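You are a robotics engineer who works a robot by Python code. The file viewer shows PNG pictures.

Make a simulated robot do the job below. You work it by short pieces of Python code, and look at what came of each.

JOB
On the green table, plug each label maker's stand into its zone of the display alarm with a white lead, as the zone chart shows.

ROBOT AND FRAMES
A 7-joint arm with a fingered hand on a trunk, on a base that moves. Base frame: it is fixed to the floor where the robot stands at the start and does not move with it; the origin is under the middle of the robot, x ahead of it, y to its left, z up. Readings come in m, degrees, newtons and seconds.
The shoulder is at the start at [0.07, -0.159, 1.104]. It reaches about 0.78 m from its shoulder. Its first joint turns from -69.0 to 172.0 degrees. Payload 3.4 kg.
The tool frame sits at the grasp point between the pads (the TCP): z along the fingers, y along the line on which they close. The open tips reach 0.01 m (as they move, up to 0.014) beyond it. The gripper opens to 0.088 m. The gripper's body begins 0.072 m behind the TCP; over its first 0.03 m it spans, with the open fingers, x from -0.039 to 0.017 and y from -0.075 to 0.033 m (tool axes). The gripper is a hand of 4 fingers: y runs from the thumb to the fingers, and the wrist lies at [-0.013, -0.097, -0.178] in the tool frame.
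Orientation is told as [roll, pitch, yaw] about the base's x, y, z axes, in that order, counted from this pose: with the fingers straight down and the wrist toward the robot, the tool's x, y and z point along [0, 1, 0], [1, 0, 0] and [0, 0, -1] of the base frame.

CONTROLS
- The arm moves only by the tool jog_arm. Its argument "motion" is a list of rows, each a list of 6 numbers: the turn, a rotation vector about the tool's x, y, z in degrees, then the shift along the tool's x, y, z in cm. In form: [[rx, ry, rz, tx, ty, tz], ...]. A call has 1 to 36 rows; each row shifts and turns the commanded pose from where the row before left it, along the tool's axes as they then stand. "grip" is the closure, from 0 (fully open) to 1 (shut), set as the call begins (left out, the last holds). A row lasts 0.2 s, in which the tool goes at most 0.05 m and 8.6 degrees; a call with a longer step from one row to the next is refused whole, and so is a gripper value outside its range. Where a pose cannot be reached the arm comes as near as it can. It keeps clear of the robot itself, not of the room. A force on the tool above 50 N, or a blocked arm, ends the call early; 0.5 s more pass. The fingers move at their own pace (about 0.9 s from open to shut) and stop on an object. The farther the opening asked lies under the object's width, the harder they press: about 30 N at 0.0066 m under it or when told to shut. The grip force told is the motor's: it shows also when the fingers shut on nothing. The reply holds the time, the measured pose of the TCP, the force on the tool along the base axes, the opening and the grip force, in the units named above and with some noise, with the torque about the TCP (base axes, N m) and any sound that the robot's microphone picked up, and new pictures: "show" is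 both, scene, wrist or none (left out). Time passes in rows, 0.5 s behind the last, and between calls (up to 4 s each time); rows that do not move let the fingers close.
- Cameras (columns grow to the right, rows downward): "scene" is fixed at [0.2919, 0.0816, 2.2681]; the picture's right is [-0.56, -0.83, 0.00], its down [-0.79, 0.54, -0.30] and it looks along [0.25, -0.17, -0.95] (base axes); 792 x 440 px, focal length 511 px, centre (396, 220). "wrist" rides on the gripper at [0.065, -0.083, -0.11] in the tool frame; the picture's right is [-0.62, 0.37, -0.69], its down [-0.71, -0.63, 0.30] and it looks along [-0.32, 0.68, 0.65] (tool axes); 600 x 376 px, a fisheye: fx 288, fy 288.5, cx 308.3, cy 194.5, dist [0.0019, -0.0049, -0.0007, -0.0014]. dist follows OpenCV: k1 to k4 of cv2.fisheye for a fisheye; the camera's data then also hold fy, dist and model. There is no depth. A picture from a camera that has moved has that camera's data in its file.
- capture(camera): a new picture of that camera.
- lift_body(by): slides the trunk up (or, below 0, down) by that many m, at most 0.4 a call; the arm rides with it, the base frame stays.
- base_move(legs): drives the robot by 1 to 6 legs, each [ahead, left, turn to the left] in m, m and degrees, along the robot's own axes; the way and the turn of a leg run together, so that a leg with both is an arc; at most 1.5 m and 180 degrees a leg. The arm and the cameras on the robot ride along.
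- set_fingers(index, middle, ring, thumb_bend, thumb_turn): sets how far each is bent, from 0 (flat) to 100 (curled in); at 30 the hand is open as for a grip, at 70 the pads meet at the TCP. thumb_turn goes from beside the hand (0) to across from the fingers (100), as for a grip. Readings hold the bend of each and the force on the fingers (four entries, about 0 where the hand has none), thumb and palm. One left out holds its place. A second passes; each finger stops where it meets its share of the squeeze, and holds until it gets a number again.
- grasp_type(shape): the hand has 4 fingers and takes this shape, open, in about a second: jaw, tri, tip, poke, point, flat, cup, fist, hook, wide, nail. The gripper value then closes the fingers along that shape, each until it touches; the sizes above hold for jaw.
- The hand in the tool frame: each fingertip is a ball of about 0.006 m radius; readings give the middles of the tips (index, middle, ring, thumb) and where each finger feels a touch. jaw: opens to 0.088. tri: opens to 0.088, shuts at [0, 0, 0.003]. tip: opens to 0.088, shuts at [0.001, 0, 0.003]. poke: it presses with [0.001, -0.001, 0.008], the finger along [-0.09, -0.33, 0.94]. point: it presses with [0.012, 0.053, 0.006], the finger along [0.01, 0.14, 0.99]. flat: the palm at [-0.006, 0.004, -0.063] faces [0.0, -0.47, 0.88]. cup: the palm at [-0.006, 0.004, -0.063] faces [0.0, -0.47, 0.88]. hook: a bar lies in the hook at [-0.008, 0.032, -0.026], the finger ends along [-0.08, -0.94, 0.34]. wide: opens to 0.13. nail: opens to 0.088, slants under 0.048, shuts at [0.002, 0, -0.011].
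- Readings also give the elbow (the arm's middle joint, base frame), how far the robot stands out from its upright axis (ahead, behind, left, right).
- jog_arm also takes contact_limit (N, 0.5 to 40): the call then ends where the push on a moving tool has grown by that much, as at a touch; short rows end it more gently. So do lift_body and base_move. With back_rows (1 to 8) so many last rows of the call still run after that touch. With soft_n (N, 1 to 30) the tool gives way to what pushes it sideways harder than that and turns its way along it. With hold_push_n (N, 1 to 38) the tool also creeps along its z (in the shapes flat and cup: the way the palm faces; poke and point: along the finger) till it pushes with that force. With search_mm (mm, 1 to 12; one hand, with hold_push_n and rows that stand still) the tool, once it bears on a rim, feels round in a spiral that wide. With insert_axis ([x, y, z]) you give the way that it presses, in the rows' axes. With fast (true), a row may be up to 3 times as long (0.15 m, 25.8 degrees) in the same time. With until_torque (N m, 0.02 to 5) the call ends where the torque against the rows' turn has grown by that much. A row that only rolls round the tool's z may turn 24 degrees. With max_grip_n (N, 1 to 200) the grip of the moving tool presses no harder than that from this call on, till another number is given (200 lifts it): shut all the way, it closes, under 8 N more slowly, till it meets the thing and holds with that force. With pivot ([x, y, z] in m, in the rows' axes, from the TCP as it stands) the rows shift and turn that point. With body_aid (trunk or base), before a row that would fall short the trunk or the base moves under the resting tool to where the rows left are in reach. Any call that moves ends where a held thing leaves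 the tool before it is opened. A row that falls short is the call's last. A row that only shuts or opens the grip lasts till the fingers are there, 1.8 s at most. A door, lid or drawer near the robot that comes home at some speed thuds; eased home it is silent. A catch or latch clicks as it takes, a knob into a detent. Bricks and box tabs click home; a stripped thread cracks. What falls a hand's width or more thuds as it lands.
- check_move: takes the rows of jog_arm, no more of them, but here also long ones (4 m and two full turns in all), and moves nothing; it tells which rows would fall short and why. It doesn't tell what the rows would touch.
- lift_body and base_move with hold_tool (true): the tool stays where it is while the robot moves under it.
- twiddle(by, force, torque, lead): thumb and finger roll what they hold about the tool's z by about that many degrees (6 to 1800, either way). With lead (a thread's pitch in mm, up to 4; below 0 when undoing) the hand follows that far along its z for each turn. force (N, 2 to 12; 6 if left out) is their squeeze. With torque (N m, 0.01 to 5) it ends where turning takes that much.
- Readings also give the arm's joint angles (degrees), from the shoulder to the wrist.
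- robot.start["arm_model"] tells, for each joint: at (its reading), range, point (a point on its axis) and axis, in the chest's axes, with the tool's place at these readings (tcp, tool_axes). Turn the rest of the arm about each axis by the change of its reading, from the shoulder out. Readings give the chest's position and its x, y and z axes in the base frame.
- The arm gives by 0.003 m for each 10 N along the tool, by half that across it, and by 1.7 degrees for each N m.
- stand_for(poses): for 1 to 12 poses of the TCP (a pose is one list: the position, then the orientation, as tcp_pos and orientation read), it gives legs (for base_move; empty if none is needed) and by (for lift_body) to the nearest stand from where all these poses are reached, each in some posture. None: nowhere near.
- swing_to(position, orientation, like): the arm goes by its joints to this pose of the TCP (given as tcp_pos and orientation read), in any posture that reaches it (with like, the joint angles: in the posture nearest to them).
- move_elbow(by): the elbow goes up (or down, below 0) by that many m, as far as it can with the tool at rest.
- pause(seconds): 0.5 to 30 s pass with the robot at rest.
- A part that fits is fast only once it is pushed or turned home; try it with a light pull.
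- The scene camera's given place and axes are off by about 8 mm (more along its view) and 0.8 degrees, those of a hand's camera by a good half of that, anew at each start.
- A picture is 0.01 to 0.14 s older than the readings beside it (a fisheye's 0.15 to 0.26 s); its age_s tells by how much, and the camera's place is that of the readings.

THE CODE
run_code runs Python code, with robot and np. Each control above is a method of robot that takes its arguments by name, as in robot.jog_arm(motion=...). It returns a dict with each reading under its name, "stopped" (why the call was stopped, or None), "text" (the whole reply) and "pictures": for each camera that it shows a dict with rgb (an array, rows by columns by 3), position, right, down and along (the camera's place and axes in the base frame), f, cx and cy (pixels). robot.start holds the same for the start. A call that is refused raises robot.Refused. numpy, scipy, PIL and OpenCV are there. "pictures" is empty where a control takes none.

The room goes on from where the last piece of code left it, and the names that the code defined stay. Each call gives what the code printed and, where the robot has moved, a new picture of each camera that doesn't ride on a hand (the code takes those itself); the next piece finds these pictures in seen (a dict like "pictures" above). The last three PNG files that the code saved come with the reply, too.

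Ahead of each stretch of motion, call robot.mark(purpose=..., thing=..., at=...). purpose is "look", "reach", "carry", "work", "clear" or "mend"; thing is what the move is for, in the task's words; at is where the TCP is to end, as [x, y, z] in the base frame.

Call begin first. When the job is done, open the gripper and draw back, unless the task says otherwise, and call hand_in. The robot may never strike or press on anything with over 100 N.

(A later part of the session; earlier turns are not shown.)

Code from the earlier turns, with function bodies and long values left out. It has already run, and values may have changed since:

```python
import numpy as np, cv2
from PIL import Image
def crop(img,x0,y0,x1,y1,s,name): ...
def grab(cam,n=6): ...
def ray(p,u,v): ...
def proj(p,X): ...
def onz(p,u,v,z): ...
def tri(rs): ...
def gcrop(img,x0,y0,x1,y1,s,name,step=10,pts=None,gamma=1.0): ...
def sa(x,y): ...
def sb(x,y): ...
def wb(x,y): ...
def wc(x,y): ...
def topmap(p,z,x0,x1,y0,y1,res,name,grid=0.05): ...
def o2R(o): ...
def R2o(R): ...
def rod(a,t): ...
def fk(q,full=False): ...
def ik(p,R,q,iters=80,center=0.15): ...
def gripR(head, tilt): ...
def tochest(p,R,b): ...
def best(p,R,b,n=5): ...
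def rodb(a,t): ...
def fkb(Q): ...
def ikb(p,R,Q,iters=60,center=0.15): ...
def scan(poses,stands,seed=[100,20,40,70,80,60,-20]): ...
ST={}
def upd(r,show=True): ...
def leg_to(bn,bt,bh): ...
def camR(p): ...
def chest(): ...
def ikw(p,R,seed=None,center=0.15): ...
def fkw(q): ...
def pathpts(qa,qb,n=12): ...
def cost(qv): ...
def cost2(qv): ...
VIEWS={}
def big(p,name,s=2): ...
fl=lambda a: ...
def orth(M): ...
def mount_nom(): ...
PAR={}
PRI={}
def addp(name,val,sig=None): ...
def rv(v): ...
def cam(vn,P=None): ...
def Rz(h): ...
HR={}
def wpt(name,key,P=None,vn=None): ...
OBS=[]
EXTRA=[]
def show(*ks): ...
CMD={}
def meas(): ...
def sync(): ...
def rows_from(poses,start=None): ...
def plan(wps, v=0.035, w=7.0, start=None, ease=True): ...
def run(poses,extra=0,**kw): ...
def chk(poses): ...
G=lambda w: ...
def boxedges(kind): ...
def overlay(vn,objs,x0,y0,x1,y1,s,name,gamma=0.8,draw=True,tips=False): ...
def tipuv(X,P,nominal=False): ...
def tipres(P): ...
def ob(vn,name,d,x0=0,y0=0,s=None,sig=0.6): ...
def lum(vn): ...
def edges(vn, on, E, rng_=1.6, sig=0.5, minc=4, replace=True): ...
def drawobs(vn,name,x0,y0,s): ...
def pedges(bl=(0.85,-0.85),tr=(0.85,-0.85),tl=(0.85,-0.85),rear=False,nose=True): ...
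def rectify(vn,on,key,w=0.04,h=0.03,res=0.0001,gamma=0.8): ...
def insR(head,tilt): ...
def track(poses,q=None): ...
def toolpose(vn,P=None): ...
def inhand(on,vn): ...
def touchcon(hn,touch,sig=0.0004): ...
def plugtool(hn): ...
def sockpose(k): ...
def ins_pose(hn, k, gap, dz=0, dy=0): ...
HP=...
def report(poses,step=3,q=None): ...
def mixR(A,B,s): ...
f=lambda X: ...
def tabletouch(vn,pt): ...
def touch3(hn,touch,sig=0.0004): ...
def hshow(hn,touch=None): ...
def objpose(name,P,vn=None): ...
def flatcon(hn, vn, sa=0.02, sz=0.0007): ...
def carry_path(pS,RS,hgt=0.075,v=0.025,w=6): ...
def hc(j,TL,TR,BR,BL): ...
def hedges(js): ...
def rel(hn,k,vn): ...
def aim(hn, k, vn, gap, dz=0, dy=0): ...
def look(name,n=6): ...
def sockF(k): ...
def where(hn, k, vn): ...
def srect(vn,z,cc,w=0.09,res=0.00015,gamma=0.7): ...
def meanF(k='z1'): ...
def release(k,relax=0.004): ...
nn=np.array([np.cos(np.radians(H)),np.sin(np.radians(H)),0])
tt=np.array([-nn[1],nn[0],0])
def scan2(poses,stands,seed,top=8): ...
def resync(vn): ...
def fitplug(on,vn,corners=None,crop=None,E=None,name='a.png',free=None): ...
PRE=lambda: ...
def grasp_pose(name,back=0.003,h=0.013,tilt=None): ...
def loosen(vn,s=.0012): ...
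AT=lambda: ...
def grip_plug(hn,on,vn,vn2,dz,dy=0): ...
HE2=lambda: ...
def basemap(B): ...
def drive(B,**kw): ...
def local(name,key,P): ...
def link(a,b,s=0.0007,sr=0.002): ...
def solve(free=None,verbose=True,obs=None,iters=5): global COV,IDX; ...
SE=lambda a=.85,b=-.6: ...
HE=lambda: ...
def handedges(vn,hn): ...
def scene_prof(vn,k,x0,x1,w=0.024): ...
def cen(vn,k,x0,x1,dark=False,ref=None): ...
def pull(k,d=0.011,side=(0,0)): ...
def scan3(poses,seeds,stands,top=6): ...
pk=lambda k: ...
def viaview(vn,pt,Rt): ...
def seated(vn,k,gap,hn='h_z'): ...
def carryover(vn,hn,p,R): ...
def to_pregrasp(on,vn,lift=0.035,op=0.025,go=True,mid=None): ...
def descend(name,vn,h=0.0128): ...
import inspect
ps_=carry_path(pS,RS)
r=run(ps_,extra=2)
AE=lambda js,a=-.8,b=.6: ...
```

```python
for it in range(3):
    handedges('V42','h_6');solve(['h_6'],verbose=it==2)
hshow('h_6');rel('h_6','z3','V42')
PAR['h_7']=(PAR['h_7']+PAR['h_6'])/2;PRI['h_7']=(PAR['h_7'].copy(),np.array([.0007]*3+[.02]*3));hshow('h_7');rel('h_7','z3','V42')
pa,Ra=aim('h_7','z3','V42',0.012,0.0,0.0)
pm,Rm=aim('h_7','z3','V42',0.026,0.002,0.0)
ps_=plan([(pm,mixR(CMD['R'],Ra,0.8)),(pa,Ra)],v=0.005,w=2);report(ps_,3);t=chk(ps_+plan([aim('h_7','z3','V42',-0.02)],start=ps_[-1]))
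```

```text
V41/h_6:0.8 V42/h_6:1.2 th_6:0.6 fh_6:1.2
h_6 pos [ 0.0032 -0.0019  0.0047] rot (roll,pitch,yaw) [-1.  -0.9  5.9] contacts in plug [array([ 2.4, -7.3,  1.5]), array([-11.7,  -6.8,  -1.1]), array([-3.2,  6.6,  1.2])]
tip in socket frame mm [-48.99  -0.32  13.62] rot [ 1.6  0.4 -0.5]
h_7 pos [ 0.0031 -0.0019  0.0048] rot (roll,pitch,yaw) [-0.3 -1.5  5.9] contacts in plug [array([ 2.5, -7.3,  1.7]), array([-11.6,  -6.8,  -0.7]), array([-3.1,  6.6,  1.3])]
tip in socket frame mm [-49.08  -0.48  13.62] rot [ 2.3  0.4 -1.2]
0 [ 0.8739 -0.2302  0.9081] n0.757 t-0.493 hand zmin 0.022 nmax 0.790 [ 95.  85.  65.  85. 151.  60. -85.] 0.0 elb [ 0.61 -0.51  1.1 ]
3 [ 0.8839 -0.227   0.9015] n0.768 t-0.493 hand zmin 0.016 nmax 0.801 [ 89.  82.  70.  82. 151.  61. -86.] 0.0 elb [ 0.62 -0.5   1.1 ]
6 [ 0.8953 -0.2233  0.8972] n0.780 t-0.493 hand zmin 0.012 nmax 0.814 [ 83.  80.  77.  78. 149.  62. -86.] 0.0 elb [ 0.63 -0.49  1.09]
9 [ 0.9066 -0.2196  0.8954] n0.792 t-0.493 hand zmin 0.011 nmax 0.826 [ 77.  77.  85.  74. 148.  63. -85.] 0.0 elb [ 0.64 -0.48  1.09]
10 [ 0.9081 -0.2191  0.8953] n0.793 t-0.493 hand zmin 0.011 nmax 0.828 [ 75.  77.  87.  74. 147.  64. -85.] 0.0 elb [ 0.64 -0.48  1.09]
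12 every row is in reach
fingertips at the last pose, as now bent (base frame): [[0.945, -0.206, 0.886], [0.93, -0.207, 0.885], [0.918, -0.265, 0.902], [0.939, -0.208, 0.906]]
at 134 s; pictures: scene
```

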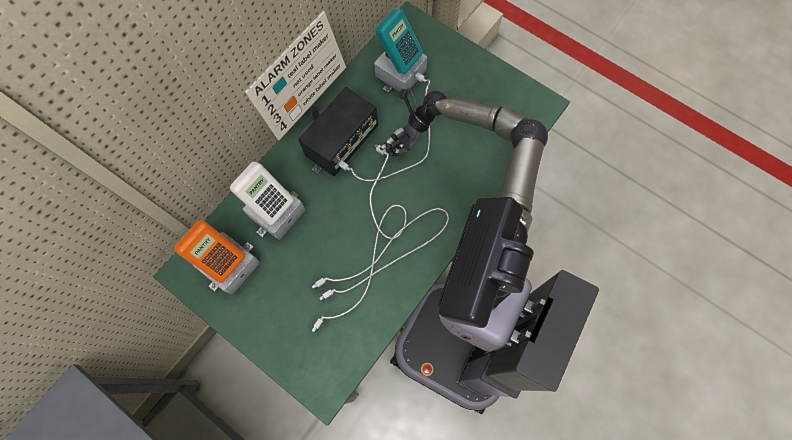

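```python
def near(hn,k,gap=-0.013,lim=0.826):
    p,R=ins_pose(hn,k,gap);X=p+HP@R.T
    for i,x in enumerate(X):
        if x@nn>lim: print(HP[i],'n %.3f t %.3f z %.3f'%(x@nn,x@tt,x[2]))
near('h_7','z3');print(PAR['alarm'],PAR['stand'],[ (k,round(wpt('al',k)@tt,3),wpt('al',k)[2].round(3)) for k in('FLT','FRT')])
```

```text
[ 0.068 -0.093 -0.124] n 0.853 t -0.634 z 0.979
[0.2153 0.1071 0.1146 0.041  0.0501] [0.1175 0.0697 0.1182 0.041 ] [('FLT', np.float64(-0.358), np.float64(0.957)), ('FRT', np.float64(-0.574), np.float64(0.957))]
at 134 s; pictures: none, as the robot has not moved
```

```python
r=run(ps_,extra=2,contact_limit=3);print(r['finger forces'],r['touch'])
def refit(vn,prev,hn,k,E,dev,rng_=1.6):
    look(vn);resync(vn)
    addp('v_'+vn,PAR['v_'+prev].copy(),[.005]*3+[.003]*3);loosen(vn,.005);link(prev,vn)
    for it in range(4):
        edges(vn,dev,E,rng_=rng_ if it else 2.5);handedges(vn,hn);solve(['v_'+vn,hn],verbose=it==3)
    print(PAR['v_'+vn]);hshow(hn);rel(hn,k,vn)
    u=proj(cam(vn),sockpose(k)[0]).round().astype(int);x0,y0=u[0]-30,u[1]-35
    overlay(vn,[dev,hn],x0,y0,x0+120,y0+100,8,'a.png',gamma=0.6);drawobs(vn,'a.png',x0,y0,8);big(VIEWS[vn],'b.png')
refit('V43','V42','h_7','z3',AE([2,3,4],-.8,0.0),'al')
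```

```text
t 136.6 stop None p [0.9067, -0.2191, 0.894] o [-69.9, 83.8, -160.2] F [0.3, 1.2, -0.3] T [-0.03, 0.05, 0.01] w 0.0068 gf 13.8 q [94.6, 76.1, 62.8, 74.7, 153.7, 61.4, -88.2]
    ['mean force: [0.04, -0.09, 0.12]', 'touch: [[0.0076, 0.0047, 0.0039], [-0.0079, 0.0056, 0.0029], -, [-0.001, -0.0074, 0.0031]]', "joints allow a turn about the tool's z of: [50.0, -40.0]"]
   err mm [-1.4  0.  -1.3] deg [-0.45  0.15 -0.06]
[8.5, 6.0, 0.0, 0.1, 14.2, 0.0] [[0.0076, 0.0047, 0.0039], [-0.0079, 0.0056, 0.0029], None, [-0.001, -0.0074, 0.0031]]
V42/h_7:1.9 V43/al:1.1 V43/h_7:1.8 th_7:0.5 lV42V43:0.5
[ 0.     -0.001  -0.0051 -0.0005  0.0008  0.0001]
h_7 pos [ 0.0027 -0.0019  0.0051] rot (roll,pitch,yaw) [ 0.4 -1.   6.3] contacts in plug [array([ 3.5, -7. ,  2.8]), array([-11.5,  -6.3,  -1.3]), array([-3.5,  5.9,  0.6])]
tip in socket frame mm [-13.91   1.33   0.31] rot [ 0.3 -0.1  0.4]
a.png crop 184 174 8
at 137 s; pictures: scene, a.png, b.png
```

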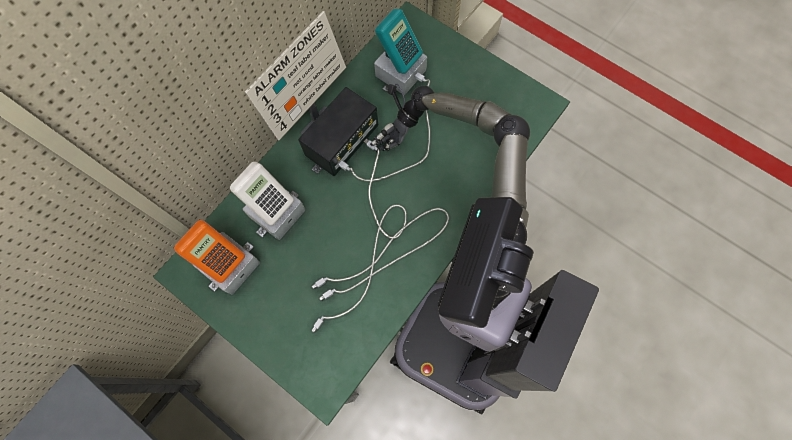

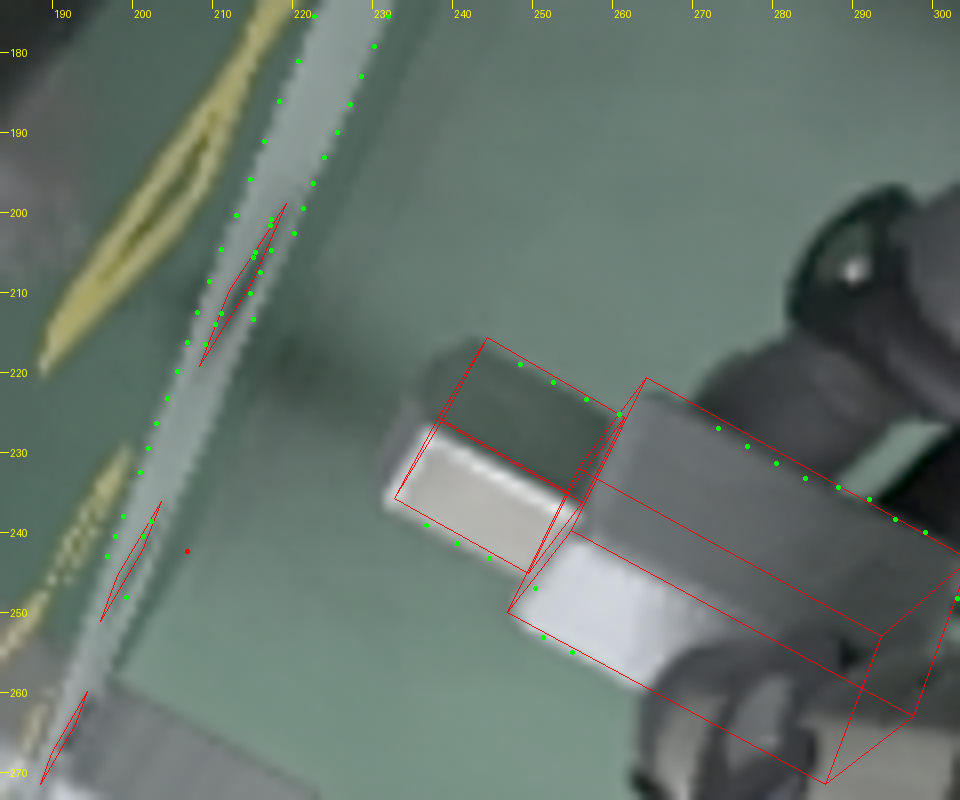

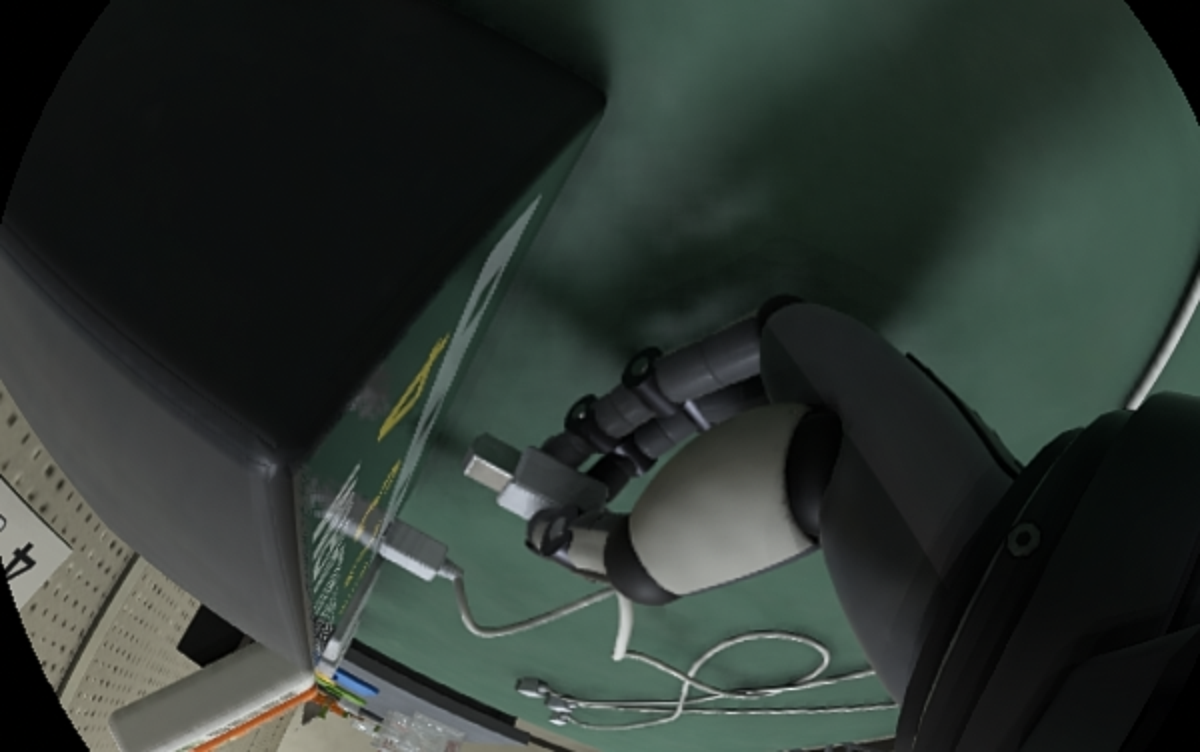

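```python
def newhand(hn,old,vn,touch=None,sp=.001,sr=.025):
    OBS[:]=[o for o in OBS if not(o['v']==vn and o['o']==old)]
    HR[hn]=HR[old].copy();addp(hn,PAR[old].copy(),[sp]*3+[sr]*3);touch3(hn,ST['touch'] if touch is None else touch,0.0006)
    for it in range(4):
        handedges(vn,hn);solve([hn],verbose=it==3)
    hshow(hn)
newhand('h_8','h_7','V43')
for it in range(3):
    edges('V43','al',hedges([4])+[(('p',0,-.9,1),('p',0,-.1,1),0),(('p',0,-.9,-1),('p',0,-.1,-1),0)]);solve(['v_V43'],verbose=it==2)
print(PAR['v_V43']);rel('h_8','z3','V43')
overlay('V43',['al','h_8'],190,90,310,260,6,'a.png',gamma=0.6);drawobs('V43','a.png',190,90,6)
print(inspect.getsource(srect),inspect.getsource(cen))
```

```text
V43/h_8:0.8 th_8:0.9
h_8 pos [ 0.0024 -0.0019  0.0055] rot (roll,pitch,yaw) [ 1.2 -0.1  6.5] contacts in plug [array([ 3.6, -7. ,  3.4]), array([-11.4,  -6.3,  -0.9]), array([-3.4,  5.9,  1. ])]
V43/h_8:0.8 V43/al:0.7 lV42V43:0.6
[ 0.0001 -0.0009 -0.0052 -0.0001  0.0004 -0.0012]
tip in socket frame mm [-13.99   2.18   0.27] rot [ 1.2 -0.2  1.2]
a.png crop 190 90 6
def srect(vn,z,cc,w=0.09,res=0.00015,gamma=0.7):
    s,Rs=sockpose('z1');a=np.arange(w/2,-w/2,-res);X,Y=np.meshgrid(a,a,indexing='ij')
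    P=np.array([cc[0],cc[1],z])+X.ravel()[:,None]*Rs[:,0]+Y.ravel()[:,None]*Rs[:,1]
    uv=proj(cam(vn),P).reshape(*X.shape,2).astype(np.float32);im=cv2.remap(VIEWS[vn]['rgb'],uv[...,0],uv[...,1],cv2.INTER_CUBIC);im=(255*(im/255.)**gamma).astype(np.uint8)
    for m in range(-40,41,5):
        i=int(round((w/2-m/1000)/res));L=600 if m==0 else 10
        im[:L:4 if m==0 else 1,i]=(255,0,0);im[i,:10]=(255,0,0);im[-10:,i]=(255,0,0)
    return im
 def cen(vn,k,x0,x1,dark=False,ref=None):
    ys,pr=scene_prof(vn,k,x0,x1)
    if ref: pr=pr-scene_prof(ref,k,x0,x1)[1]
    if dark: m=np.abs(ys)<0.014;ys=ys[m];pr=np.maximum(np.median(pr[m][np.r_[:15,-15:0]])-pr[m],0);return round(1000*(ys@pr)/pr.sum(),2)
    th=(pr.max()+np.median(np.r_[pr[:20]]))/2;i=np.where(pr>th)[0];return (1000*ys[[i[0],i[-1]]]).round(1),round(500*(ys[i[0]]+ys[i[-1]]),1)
at 137 s; pictures: a.png
```

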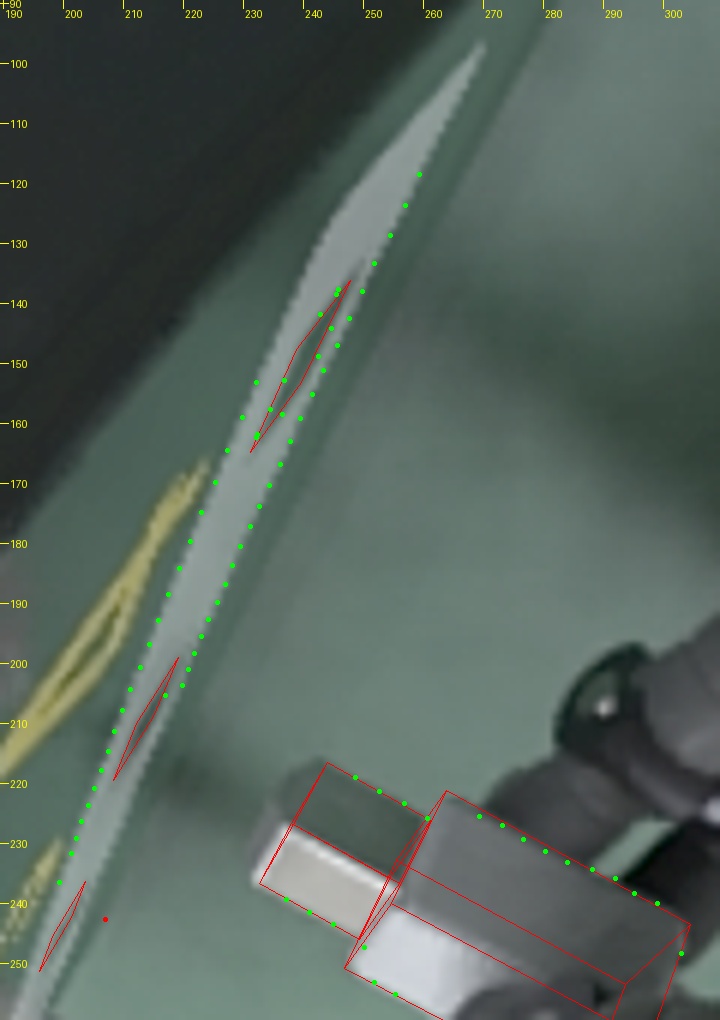

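```python
VIEWS['S15']=grab('scene',10)
s,Rs=sockpose('z3')
im=np.hstack([srect('S15',s[2],s-0.02*Rs[:,0]),srect('S14',s[2],s-0.02*Rs[:,0])]);Image.fromarray(im).save('a.png')
print('socket',cen('S14','z3',-0.002,0.002,dark=True),cen('S15','z3',-0.002,0.002,dark=True))
for a,b in((-0.024,-0.016),(-0.038,-0.028),(-0.034,-0.028)): print(a,b,cen('S15','z3',a,b,ref='S14'))
```

```text
socket -1.12 -1.4
-0.024 -0.016 (array([ 3.4, -8.8]), np.float64(-2.7))
-0.038 -0.028 (array([  7.2, -12.6]), np.float64(-2.7))
-0.034 -0.028 (array([  7., -11.]), np.float64(-2.0))
at 137 s; pictures: a.png
```

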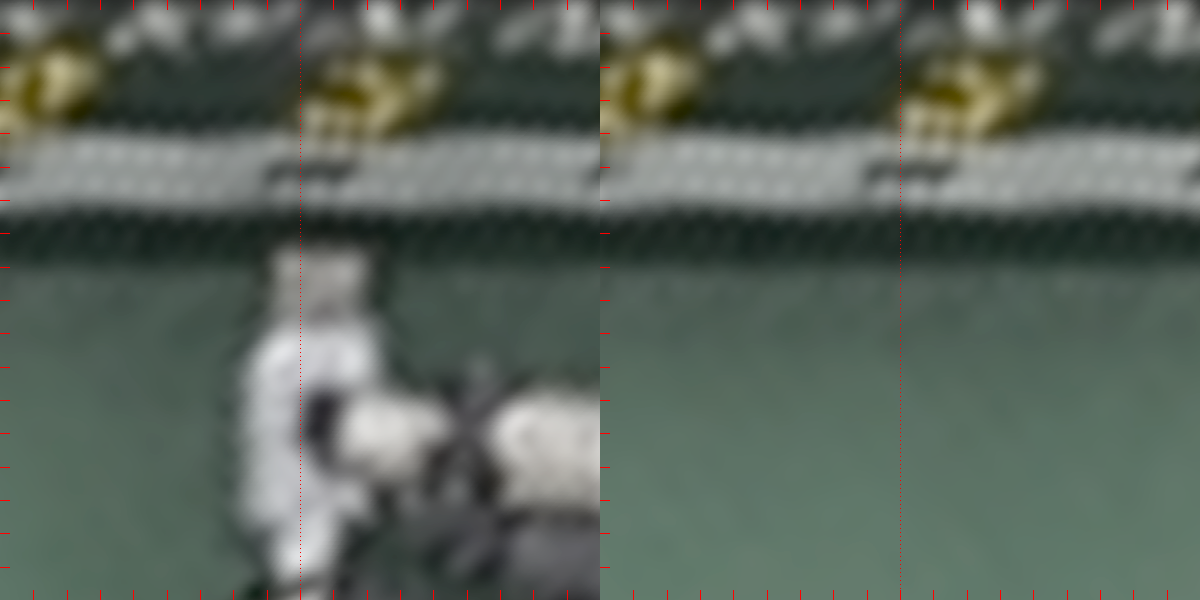

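```python
s,Rs=sockpose('z3')
pa=CMD['p']+Rs@[0.0095,-0.0008,-0.0011]
ps_=[(CMD['p']+Rs@[0.003,-0.0006,-0.0008],CMD['R']),(CMD['p']+Rs@[0.0065,-0.0008,-0.0011],CMD['R']),(pa,CMD['R'])]
r=run(ps_,extra=2,contact_limit=3);print(r['finger forces'],r['touch'])
look('V44');resync('V44')
addp('v_V44',PAR['v_V43'].copy(),[.005]*3+[.003]*3);loosen('V44',.005);link('V43','V44')
newhand('h_9','h_8','V44')
E=hedges([4])+[(('p',0,-.9,1),('p',0,-.1,1),0),(('p',0,-.9,-1),('p',0,-.1,-1),0)]
for it in range(3):
    edges('V44','al',E);solve(['v_V44'],verbose=it==2)
print(PAR['v_V44']);rel('h_9','z3','V44')
overlay('V44',['al','h_9'],190,110,310,270,6,'a.png',gamma=0.6);drawobs('V44','a.png',190,110,6)
overlay('V44',['al','h_9'],210,190,280,260,12,'b.png',gamma=0.6,draw=False)
VIEWS['S16']=grab('scene',10)
im=np.hstack([srect('S16',s[2],s-0.02*Rs[:,0]),srect('S15',s[2],s-0.02*Rs[:,0])]);Image.fromarray(im).save('c.png')
print(cen('S16','z3',-0.014,-0.008,ref='S14'),cen('S16','z3',-0.025,-0.019,ref='S14'))
```

```text
t 138.1 stop None p [0.9179, -0.2185, 0.8942] o [-70.0, 83.8, -160.3] F [0.2, -0.4, -0.5] T [0.0, 0.02, 0.01] w 0.0073 gf 14.0 q [93.6, 73.7, 63.1, 71.0, 155.3, 62.4, -89.2]
    ['mean force: [-0.31, 0.25, -0.28]', 'touch: [[0.0073, 0.0034, 0.003], [-0.0075, 0.0057, 0.0038], -, [-0.0018, -0.0092, 0.0022]]', "joints allow a turn about the tool's z of: [40.0, -40.0]"]
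   err mm [ 1.9 -1.5  0.4] deg [ 0.02  0.04 -0.01]
[8.3, 5.7, 0.0, 0.0, 13.8, 0.0] [[0.0073, 0.0034, 0.003], [-0.0075, 0.0057, 0.0038], None, [-0.0018, -0.0092, 0.0022]]
V44/h_9:0.8 th_9:0.8
h_9 pos [ 0.0023 -0.0025  0.005 ] rot (roll,pitch,yaw) [0.6 0.6 7.4] contacts in plug [array([ 3.2, -6.3,  3.7]), array([-10.6,  -6.9,  -2.3]), array([-3.9,  7.3,  1.1])]
V44/h_9:0.8 V44/al:1.4 lV43V44:1.5
[-0.0009 -0.0011 -0.0048 -0.0017  0.0071 -0.0006]
tip in socket frame mm [-4.28  0.57  1.22] rot [ 0.8 -0.9  2. ]
a.png crop 190 110 6
b.png crop 210 190 12
(array([  3.8, -10.8]), np.float64(-3.5)) (array([  6. , -11.6]), np.float64(-2.8))
at 138 s; pictures: scene, a.png, b.png, c.png
```

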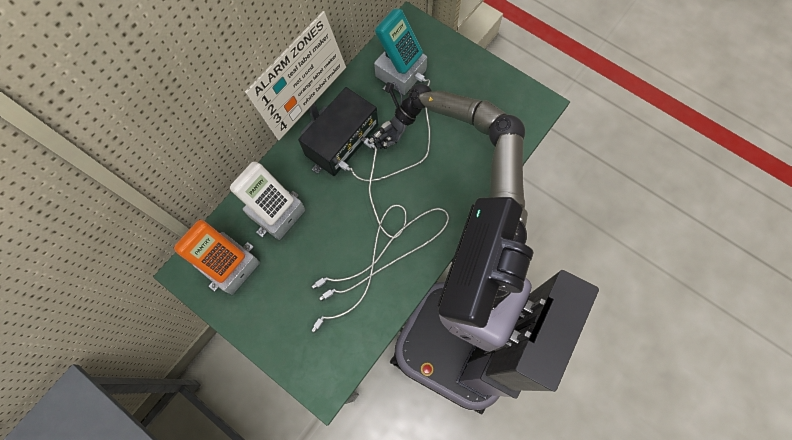

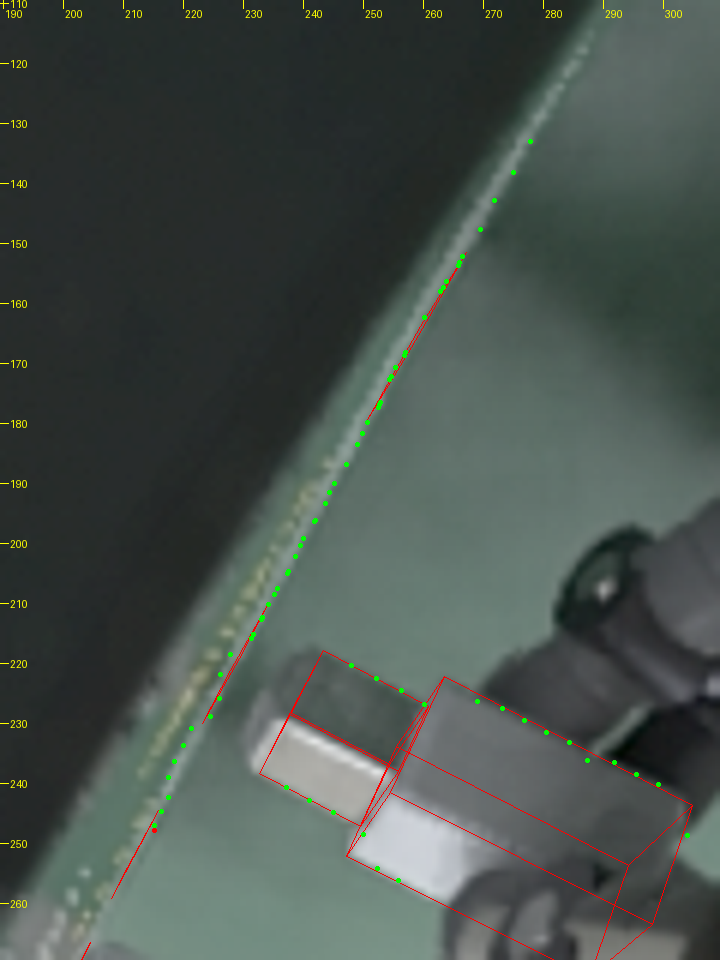

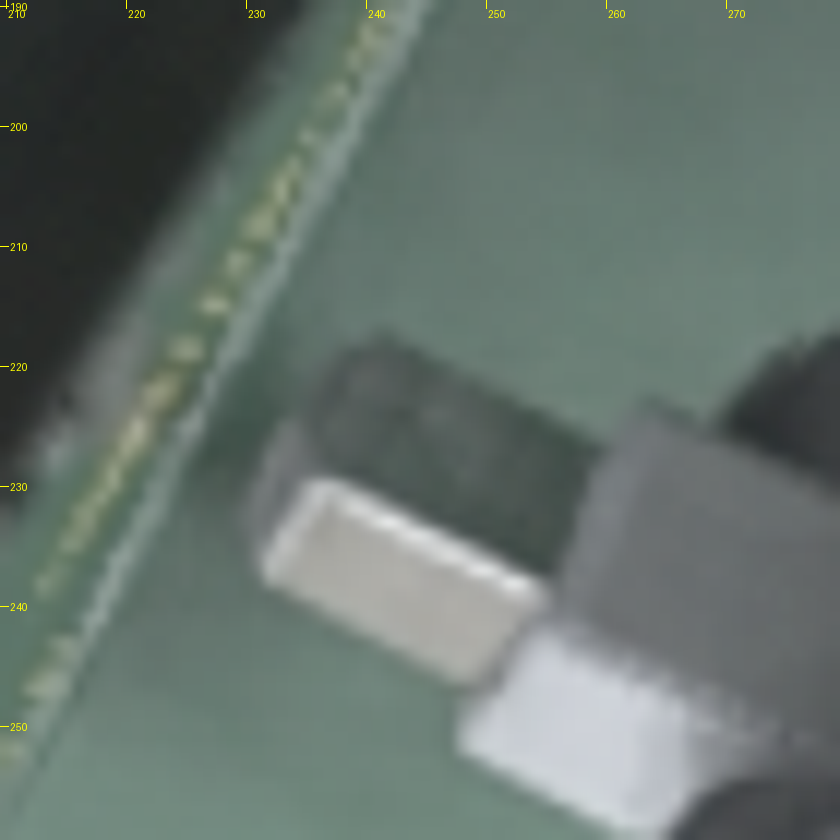

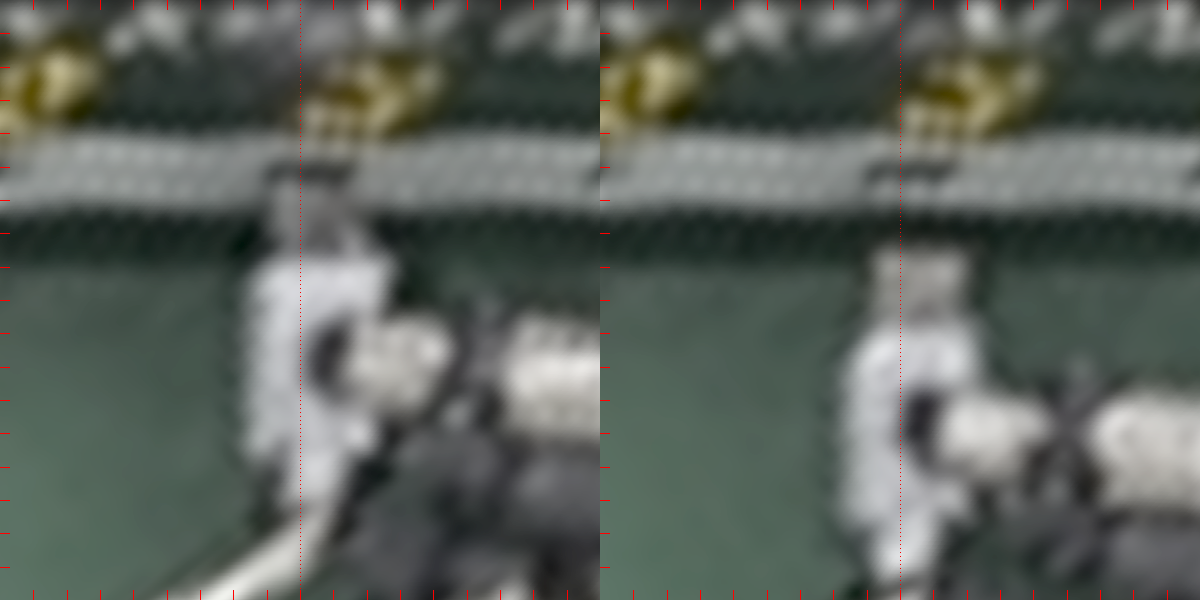

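```python
OBS[:]=[o for o in OBS if not(o['v']=='V44' and o['o']=='al')]
PAR['v_V44']=(PAR['v_V43']+PAR['v_V42'])/2
rel('h_9','z3','V44')
for vn in('V43','V44'):
    v=VIEWS[vn];print(vn,v['tp2'],v['tp'],Rs.T@(v['tp2']-s))
overlay('V44',['al','h_9'],190,110,310,270,6,'a.png',gamma=0.6)
```

```text
tip in socket frame mm [-3.11  0.25  0.72] rot [ 0.7 -1.3  2. ]
V43 [ 0.9067 -0.2192  0.8949] [ 0.9067 -0.2191  0.894 ] [-0.0439 -0.0019  0.0039]
V44 [ 0.9177 -0.2173  0.8946] [ 0.9179 -0.2185  0.8942] [-0.033  -0.0036  0.0036]
a.png crop 190 110 6
at 138 s; pictures: a.png
```

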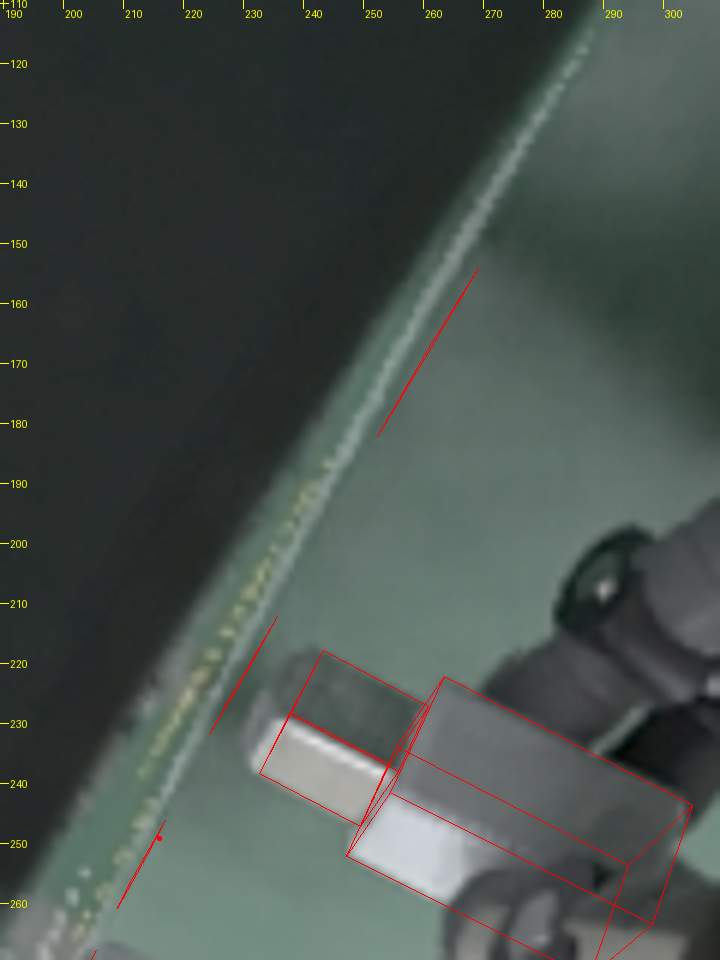

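```python
PAR['v_V44'][:3]-=0.0019*Rs[:,0]
robot.mark(purpose='work',thing='push the plug into zone 3',at=fl(CMD['p']+Rs[:,0]*0.018))
p0=CMD['p'].copy();R=CMD['R']
ps_=[(p0+Rs@[0.001,0.0001,-0.0007],R)]+[(p0+Rs@[0.001*i,0.0002,-0.0011],R) for i in range(2,14)]
r=run(ps_,extra=2,contact_limit=5);print(r['finger forces'],r['touch'],sockF('z3'),where('h_9','z3','V44'))
look('V45');overlay('V45',[],210,180,320,280,8,'a.png',gamma=0.6,draw=False)
```

```text
t 141.2 stop stopped in row 13: the force on the tool changed by as much as was asked; the commanded pose now lies on the row's line, as far along as the tool got p [0.927, -0.2153, 0.8927] o [-70.1, 83.9, -160.6] F [0.1, -0.5, 1.3] T [0.01, -0.06, -0.03] w 0.0071 gf 20.2 q [90.3, 71.4, 66.7, 67.3, 155.3, 63.7, -89.5]
    ['touch: [[0.0024, 0.0046, 0.003], [-0.009, 0.0074, 0.0028], -, [-0.002, -0.0081, 0.0018]]', "joints allow a turn about the tool's z of: [40.0, -40.0]", "stopped in row 13: the force on the tool changed by as much as was asked; the commanded pose now lies on the row's line, as far along as the tool got"]
[14.1, 7.3, 0.1, 0.0, 21.8, 0.0] [[0.0024, 0.0046, 0.003], [-0.009, 0.0074, 0.0028], None, [-0.002, -0.0081, 0.0018]] (array([-0.1, -0.5,  1.3]), array([-0.01, -0.06, -0.03])) [ 4.5 -0.8 -1.2]
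a.png crop 210 180 8
at 141 s; pictures: scene, a.png
```

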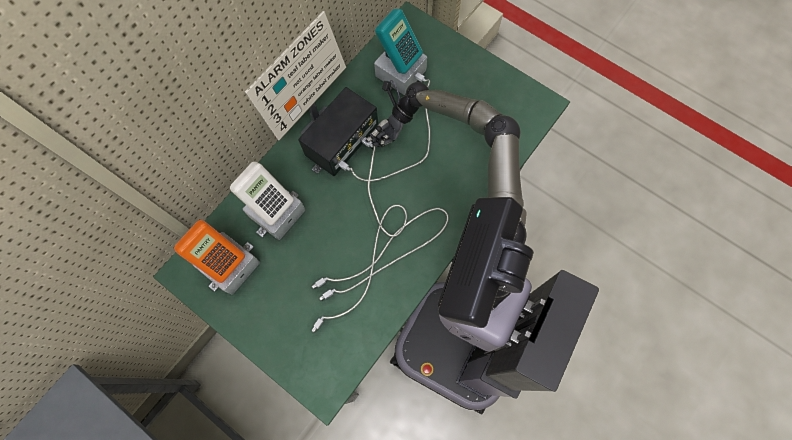

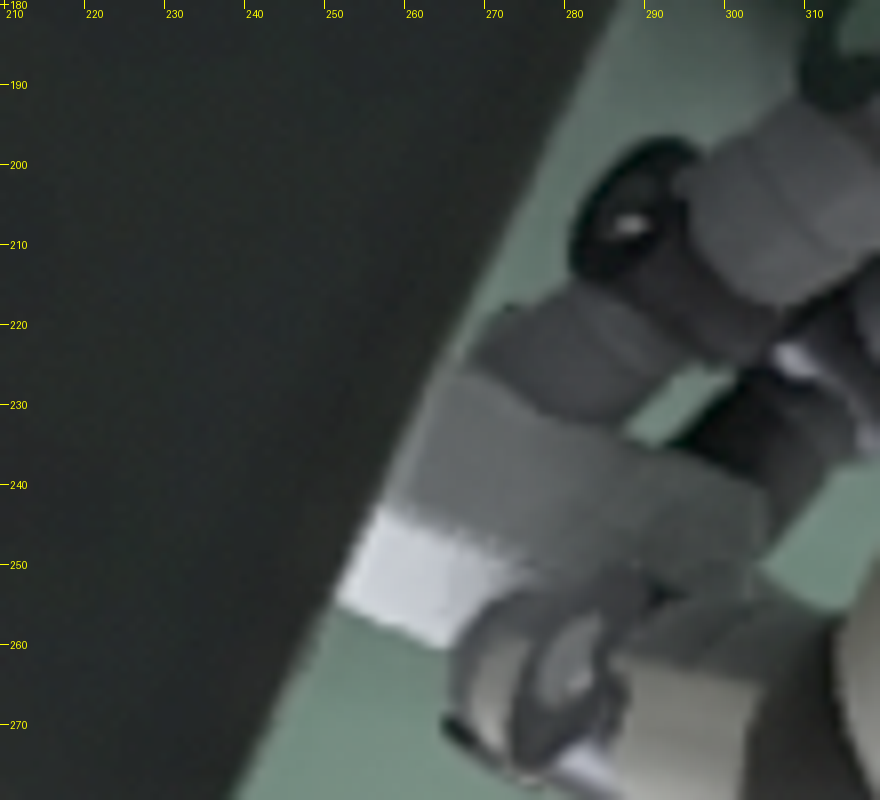

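```python
resync('V45');print(ST['fingertips'],VIEWS['V44']['tips'])
VIEWS['S17']=grab('scene',10)
im=np.hstack([srect('S17',s[2],s-0.02*Rs[:,0]),srect('S16',s[2],s-0.02*Rs[:,0])]);Image.fromarray(im).save('c.png')
addp('v_V45',PAR['v_V44'].copy(),[.005]*3+[.003]*3)
overlay('V45',['h_9'],230,190,330,290,9,'a.png',gamma=0.5,tips=True)
overlay('V44',['h_9'],230,190,330,290,9,'b.png',gamma=0.5,tips=True)
r=upd(robot.pause(seconds=0.5)) if False else None
print(where('h_9','z3','V44'))
```

```text
[[0.0031, 0.0069, 0.0038], [-0.0073, 0.0089, 0.0016], [-0.0208, -0.0038, -0.0553], [-0.003, -0.0119, 0.0027]] [[ 0.009   0.0066  0.0031]
 [-0.006   0.0098  0.003 ]
 [-0.0208 -0.0038 -0.0553]
 [-0.0008 -0.0137  0.0018]]
a.png crop 230 190 9
b.png crop 230 190 9
[ 4.5 -0.8 -1.2]
at 141 s; pictures: c.png, a.png, b.png
```

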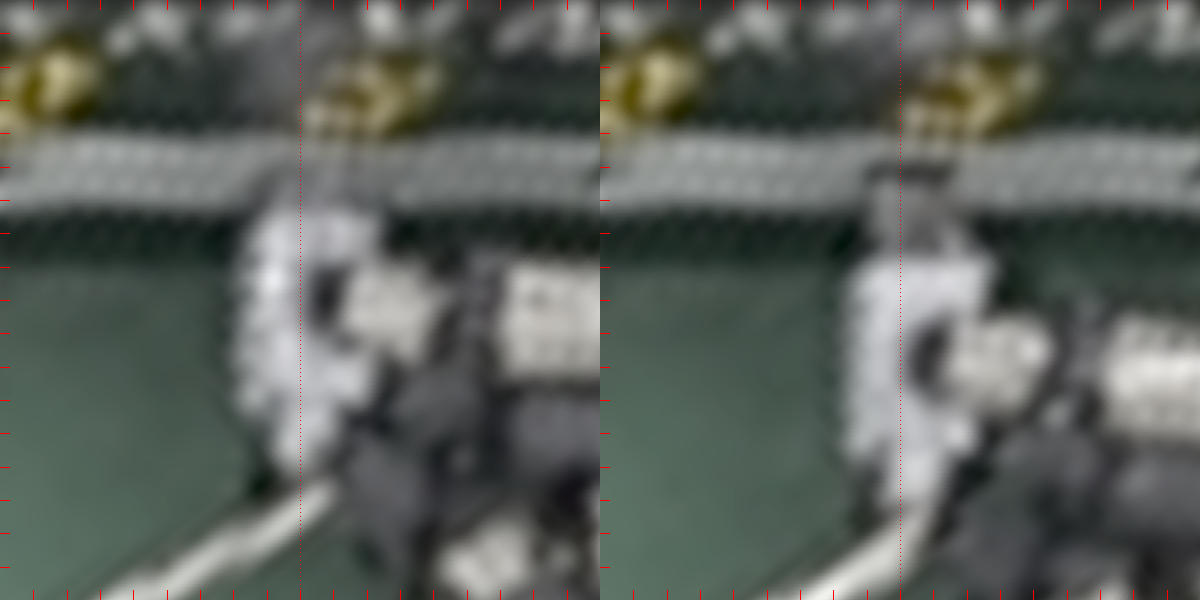

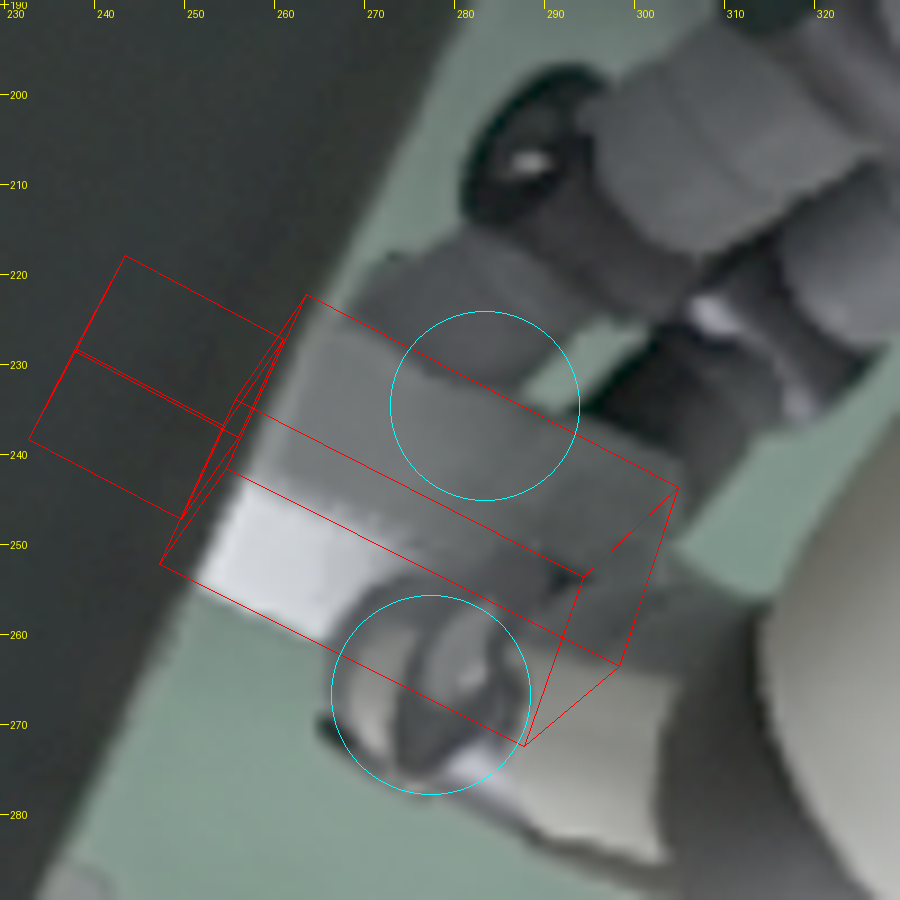

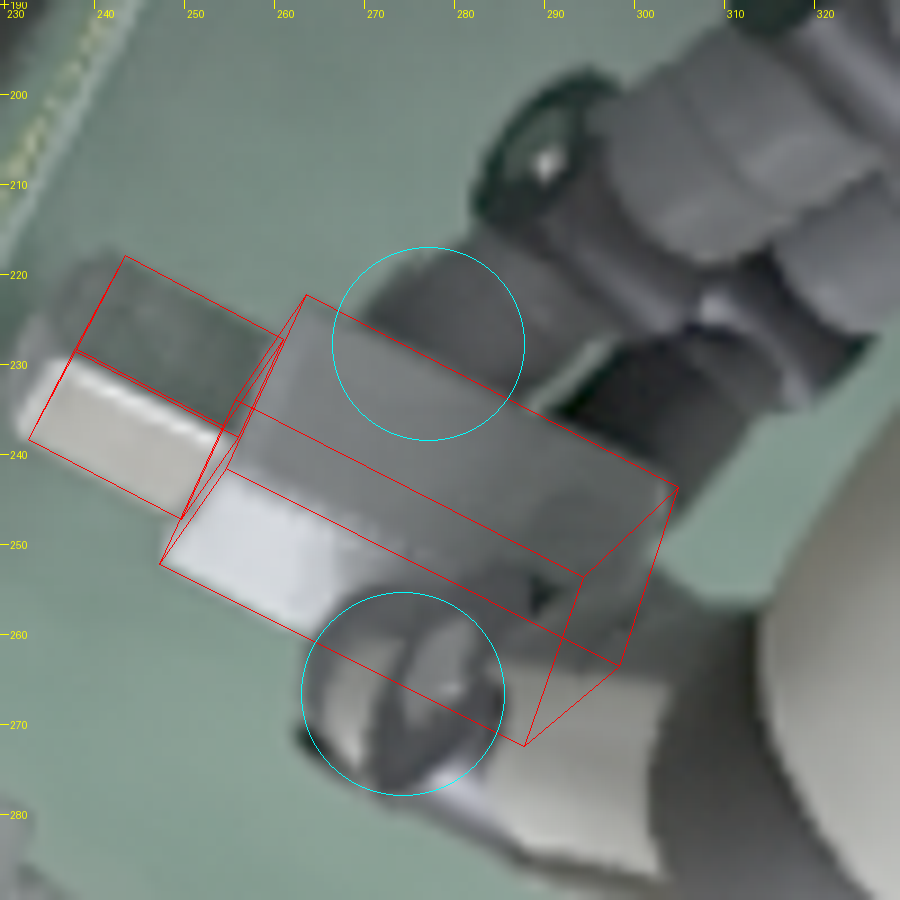

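```python
p0=CMD['p'].copy();R=CMD['R']
ps_=[(p0+Rs@[0.001*i,min(0.0003*i,0.0012)+0.00005*i,min(0.0002*i,0.0005)],R) for i in range(1,16)]
r=run(ps_,extra=3,contact_limit=18);print(r['finger forces'],r['touch'],r['fingertips'],sockF('z3'),where('h_9','z3','V44'))
look('V46');overlay('V46',[],230,190,340,290,8,'a.png',gamma=0.6,draw=False)
VIEWS['S18']=grab('scene',10)
s1=sockpose('z1')[0]
im=np.hstack([srect('S18',s[2],s-0.02*Rs[:,0]),srect('S18',s[2],s1-0.02*Rs[:,0])]);Image.fromarray(im).save('c.png')
```

```text
t 145.1 stop None p [0.9361, -0.2104, 0.8934] o [-69.6, 83.8, -159.7] F [-10.2, -4.8, 2.5] T [0.01, -0.04, -0.02] w 0.0065 gf 19.8 q [85.4, 68.9, 72.7, 63.0, 153.8, 65.7, -89.0]
    ['mean force: [-9.61, -4.96, 1.96]', 'touch: [[0.0048, 0.0047, 0.0026], [-0.0079, 0.0066, 0.0022], -, [-0.0023, -0.0081, 0.0019]]', "joints allow a turn about the tool's z of: [30.0, -50.0]", 'heard: snap']
   err mm [-4.4 -2.1 -0.3] deg [-0.06  0.06  0.39]
[11.3, 7.5, 0.0, 0.0, 21.2, 0.0] [[0.0048, 0.0047, 0.0026], [-0.0079, 0.0066, 0.0022], None, [-0.0023, -0.0081, 0.0019]] [[0.0054, 0.0068, 0.0031], [-0.0073, 0.0089, 0.0016], [-0.0208, -0.0038, -0.0553], [-0.002, -0.0115, 0.0022]] (array([-11.2,  -1.4,   2.5]), array([-0.  , -0.04, -0.02])) [14.7  1.2 -0.5]
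a.png crop 230 190 8
at 145 s; pictures: scene, a.png, c.png
```

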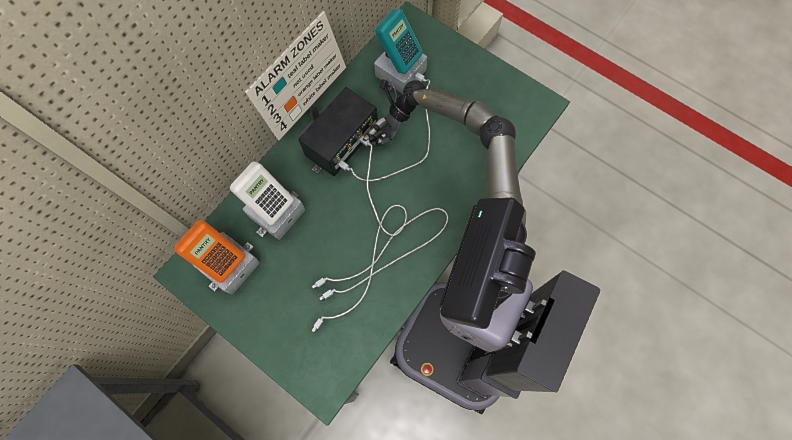

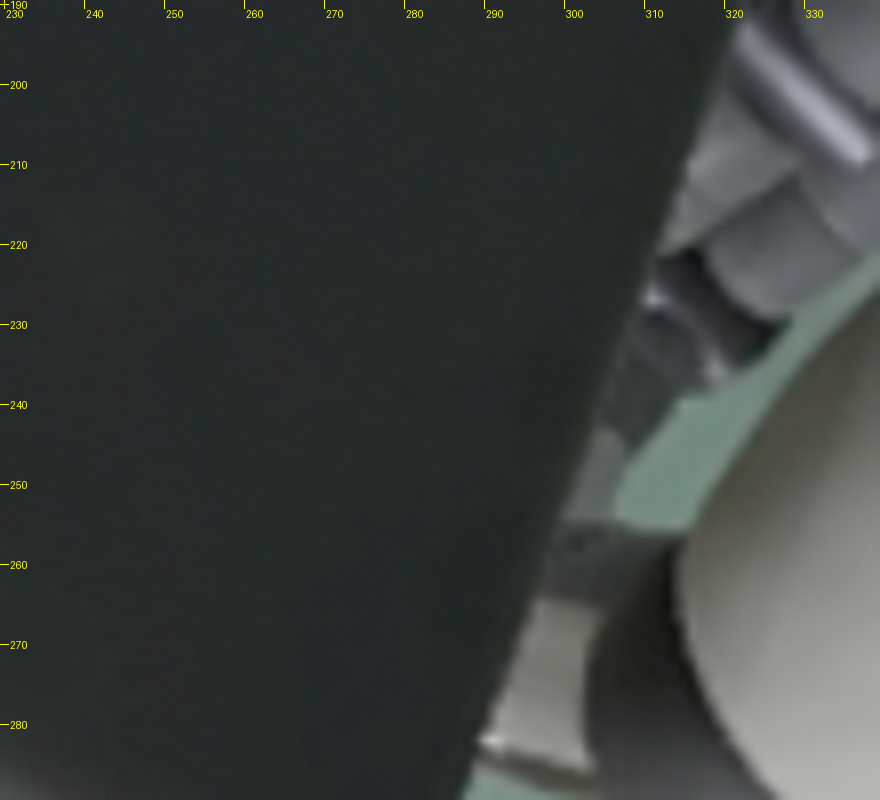

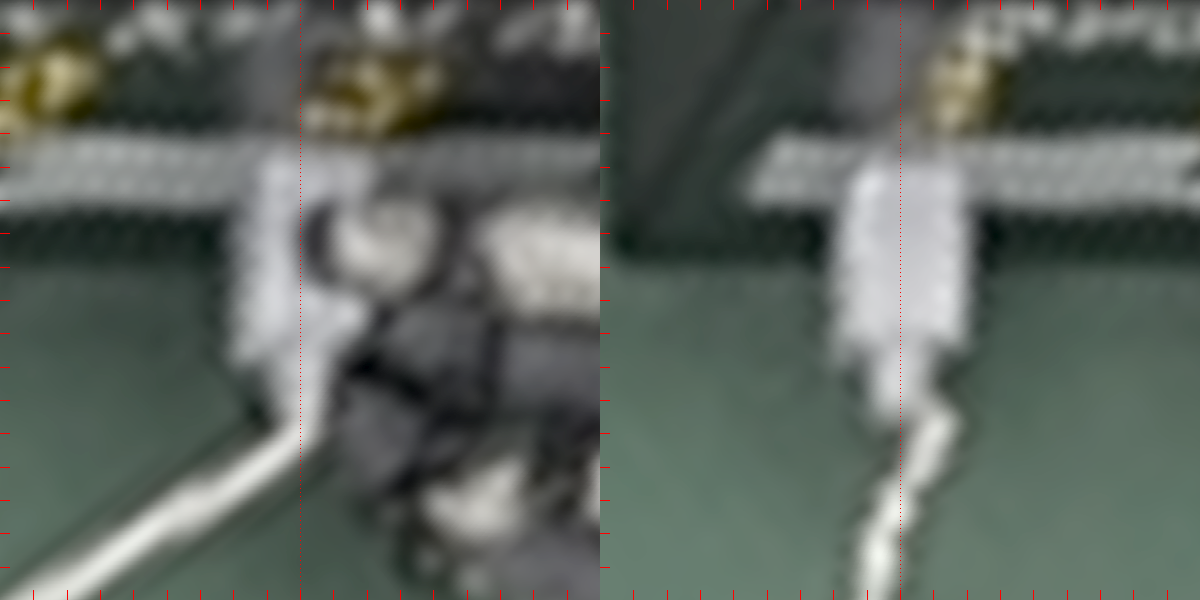

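```python
r=pull('z3',0.009,(-0.0008,0.0005));print(where('h_9','z3','V44'))
VIEWS['S19']=grab('scene',10)
im=np.hstack([srect('S19',s[2],s-0.02*Rs[:,0]),srect('S18',s[2],s-0.02*Rs[:,0])]);Image.fromarray(im).save('c.png')
topmap(cam('S19'),0.853,0.35,1.15,-0.6,0.45,0.001,'a.png')
```

```text
t 146.6 stop None p [0.9327, -0.2117, 0.8947] o [-69.9, 84.1, -160.4] F [1.3, 0.5, 3.5] T [0.04, -0.11, -0.02] w 0.0064 gf 20.6 q [85.9, 70.6, 72.6, 65.6, 153.2, 64.5, -88.6]
    ['mean force: [1.94, 0.08, 2.62]', 'touch: [[0.0051, 0.0043, 0.0028], [-0.0074, 0.0059, 0.0022], -, [0.0009, -0.0088, 0.0033]]', "joints allow a turn about the tool's z of: [30.0, -50.0]"]
   err mm [0.5 0.2 0.5] deg [ 0.07 -0.21 -0.01]
[10.8, 6.4, 0.1, 0.0, 20.0, 0.1] [ 1.87 -0.53  2.62]
[11.   0.8  0.9]
at 147 s; pictures: scene, c.png, a.png
```

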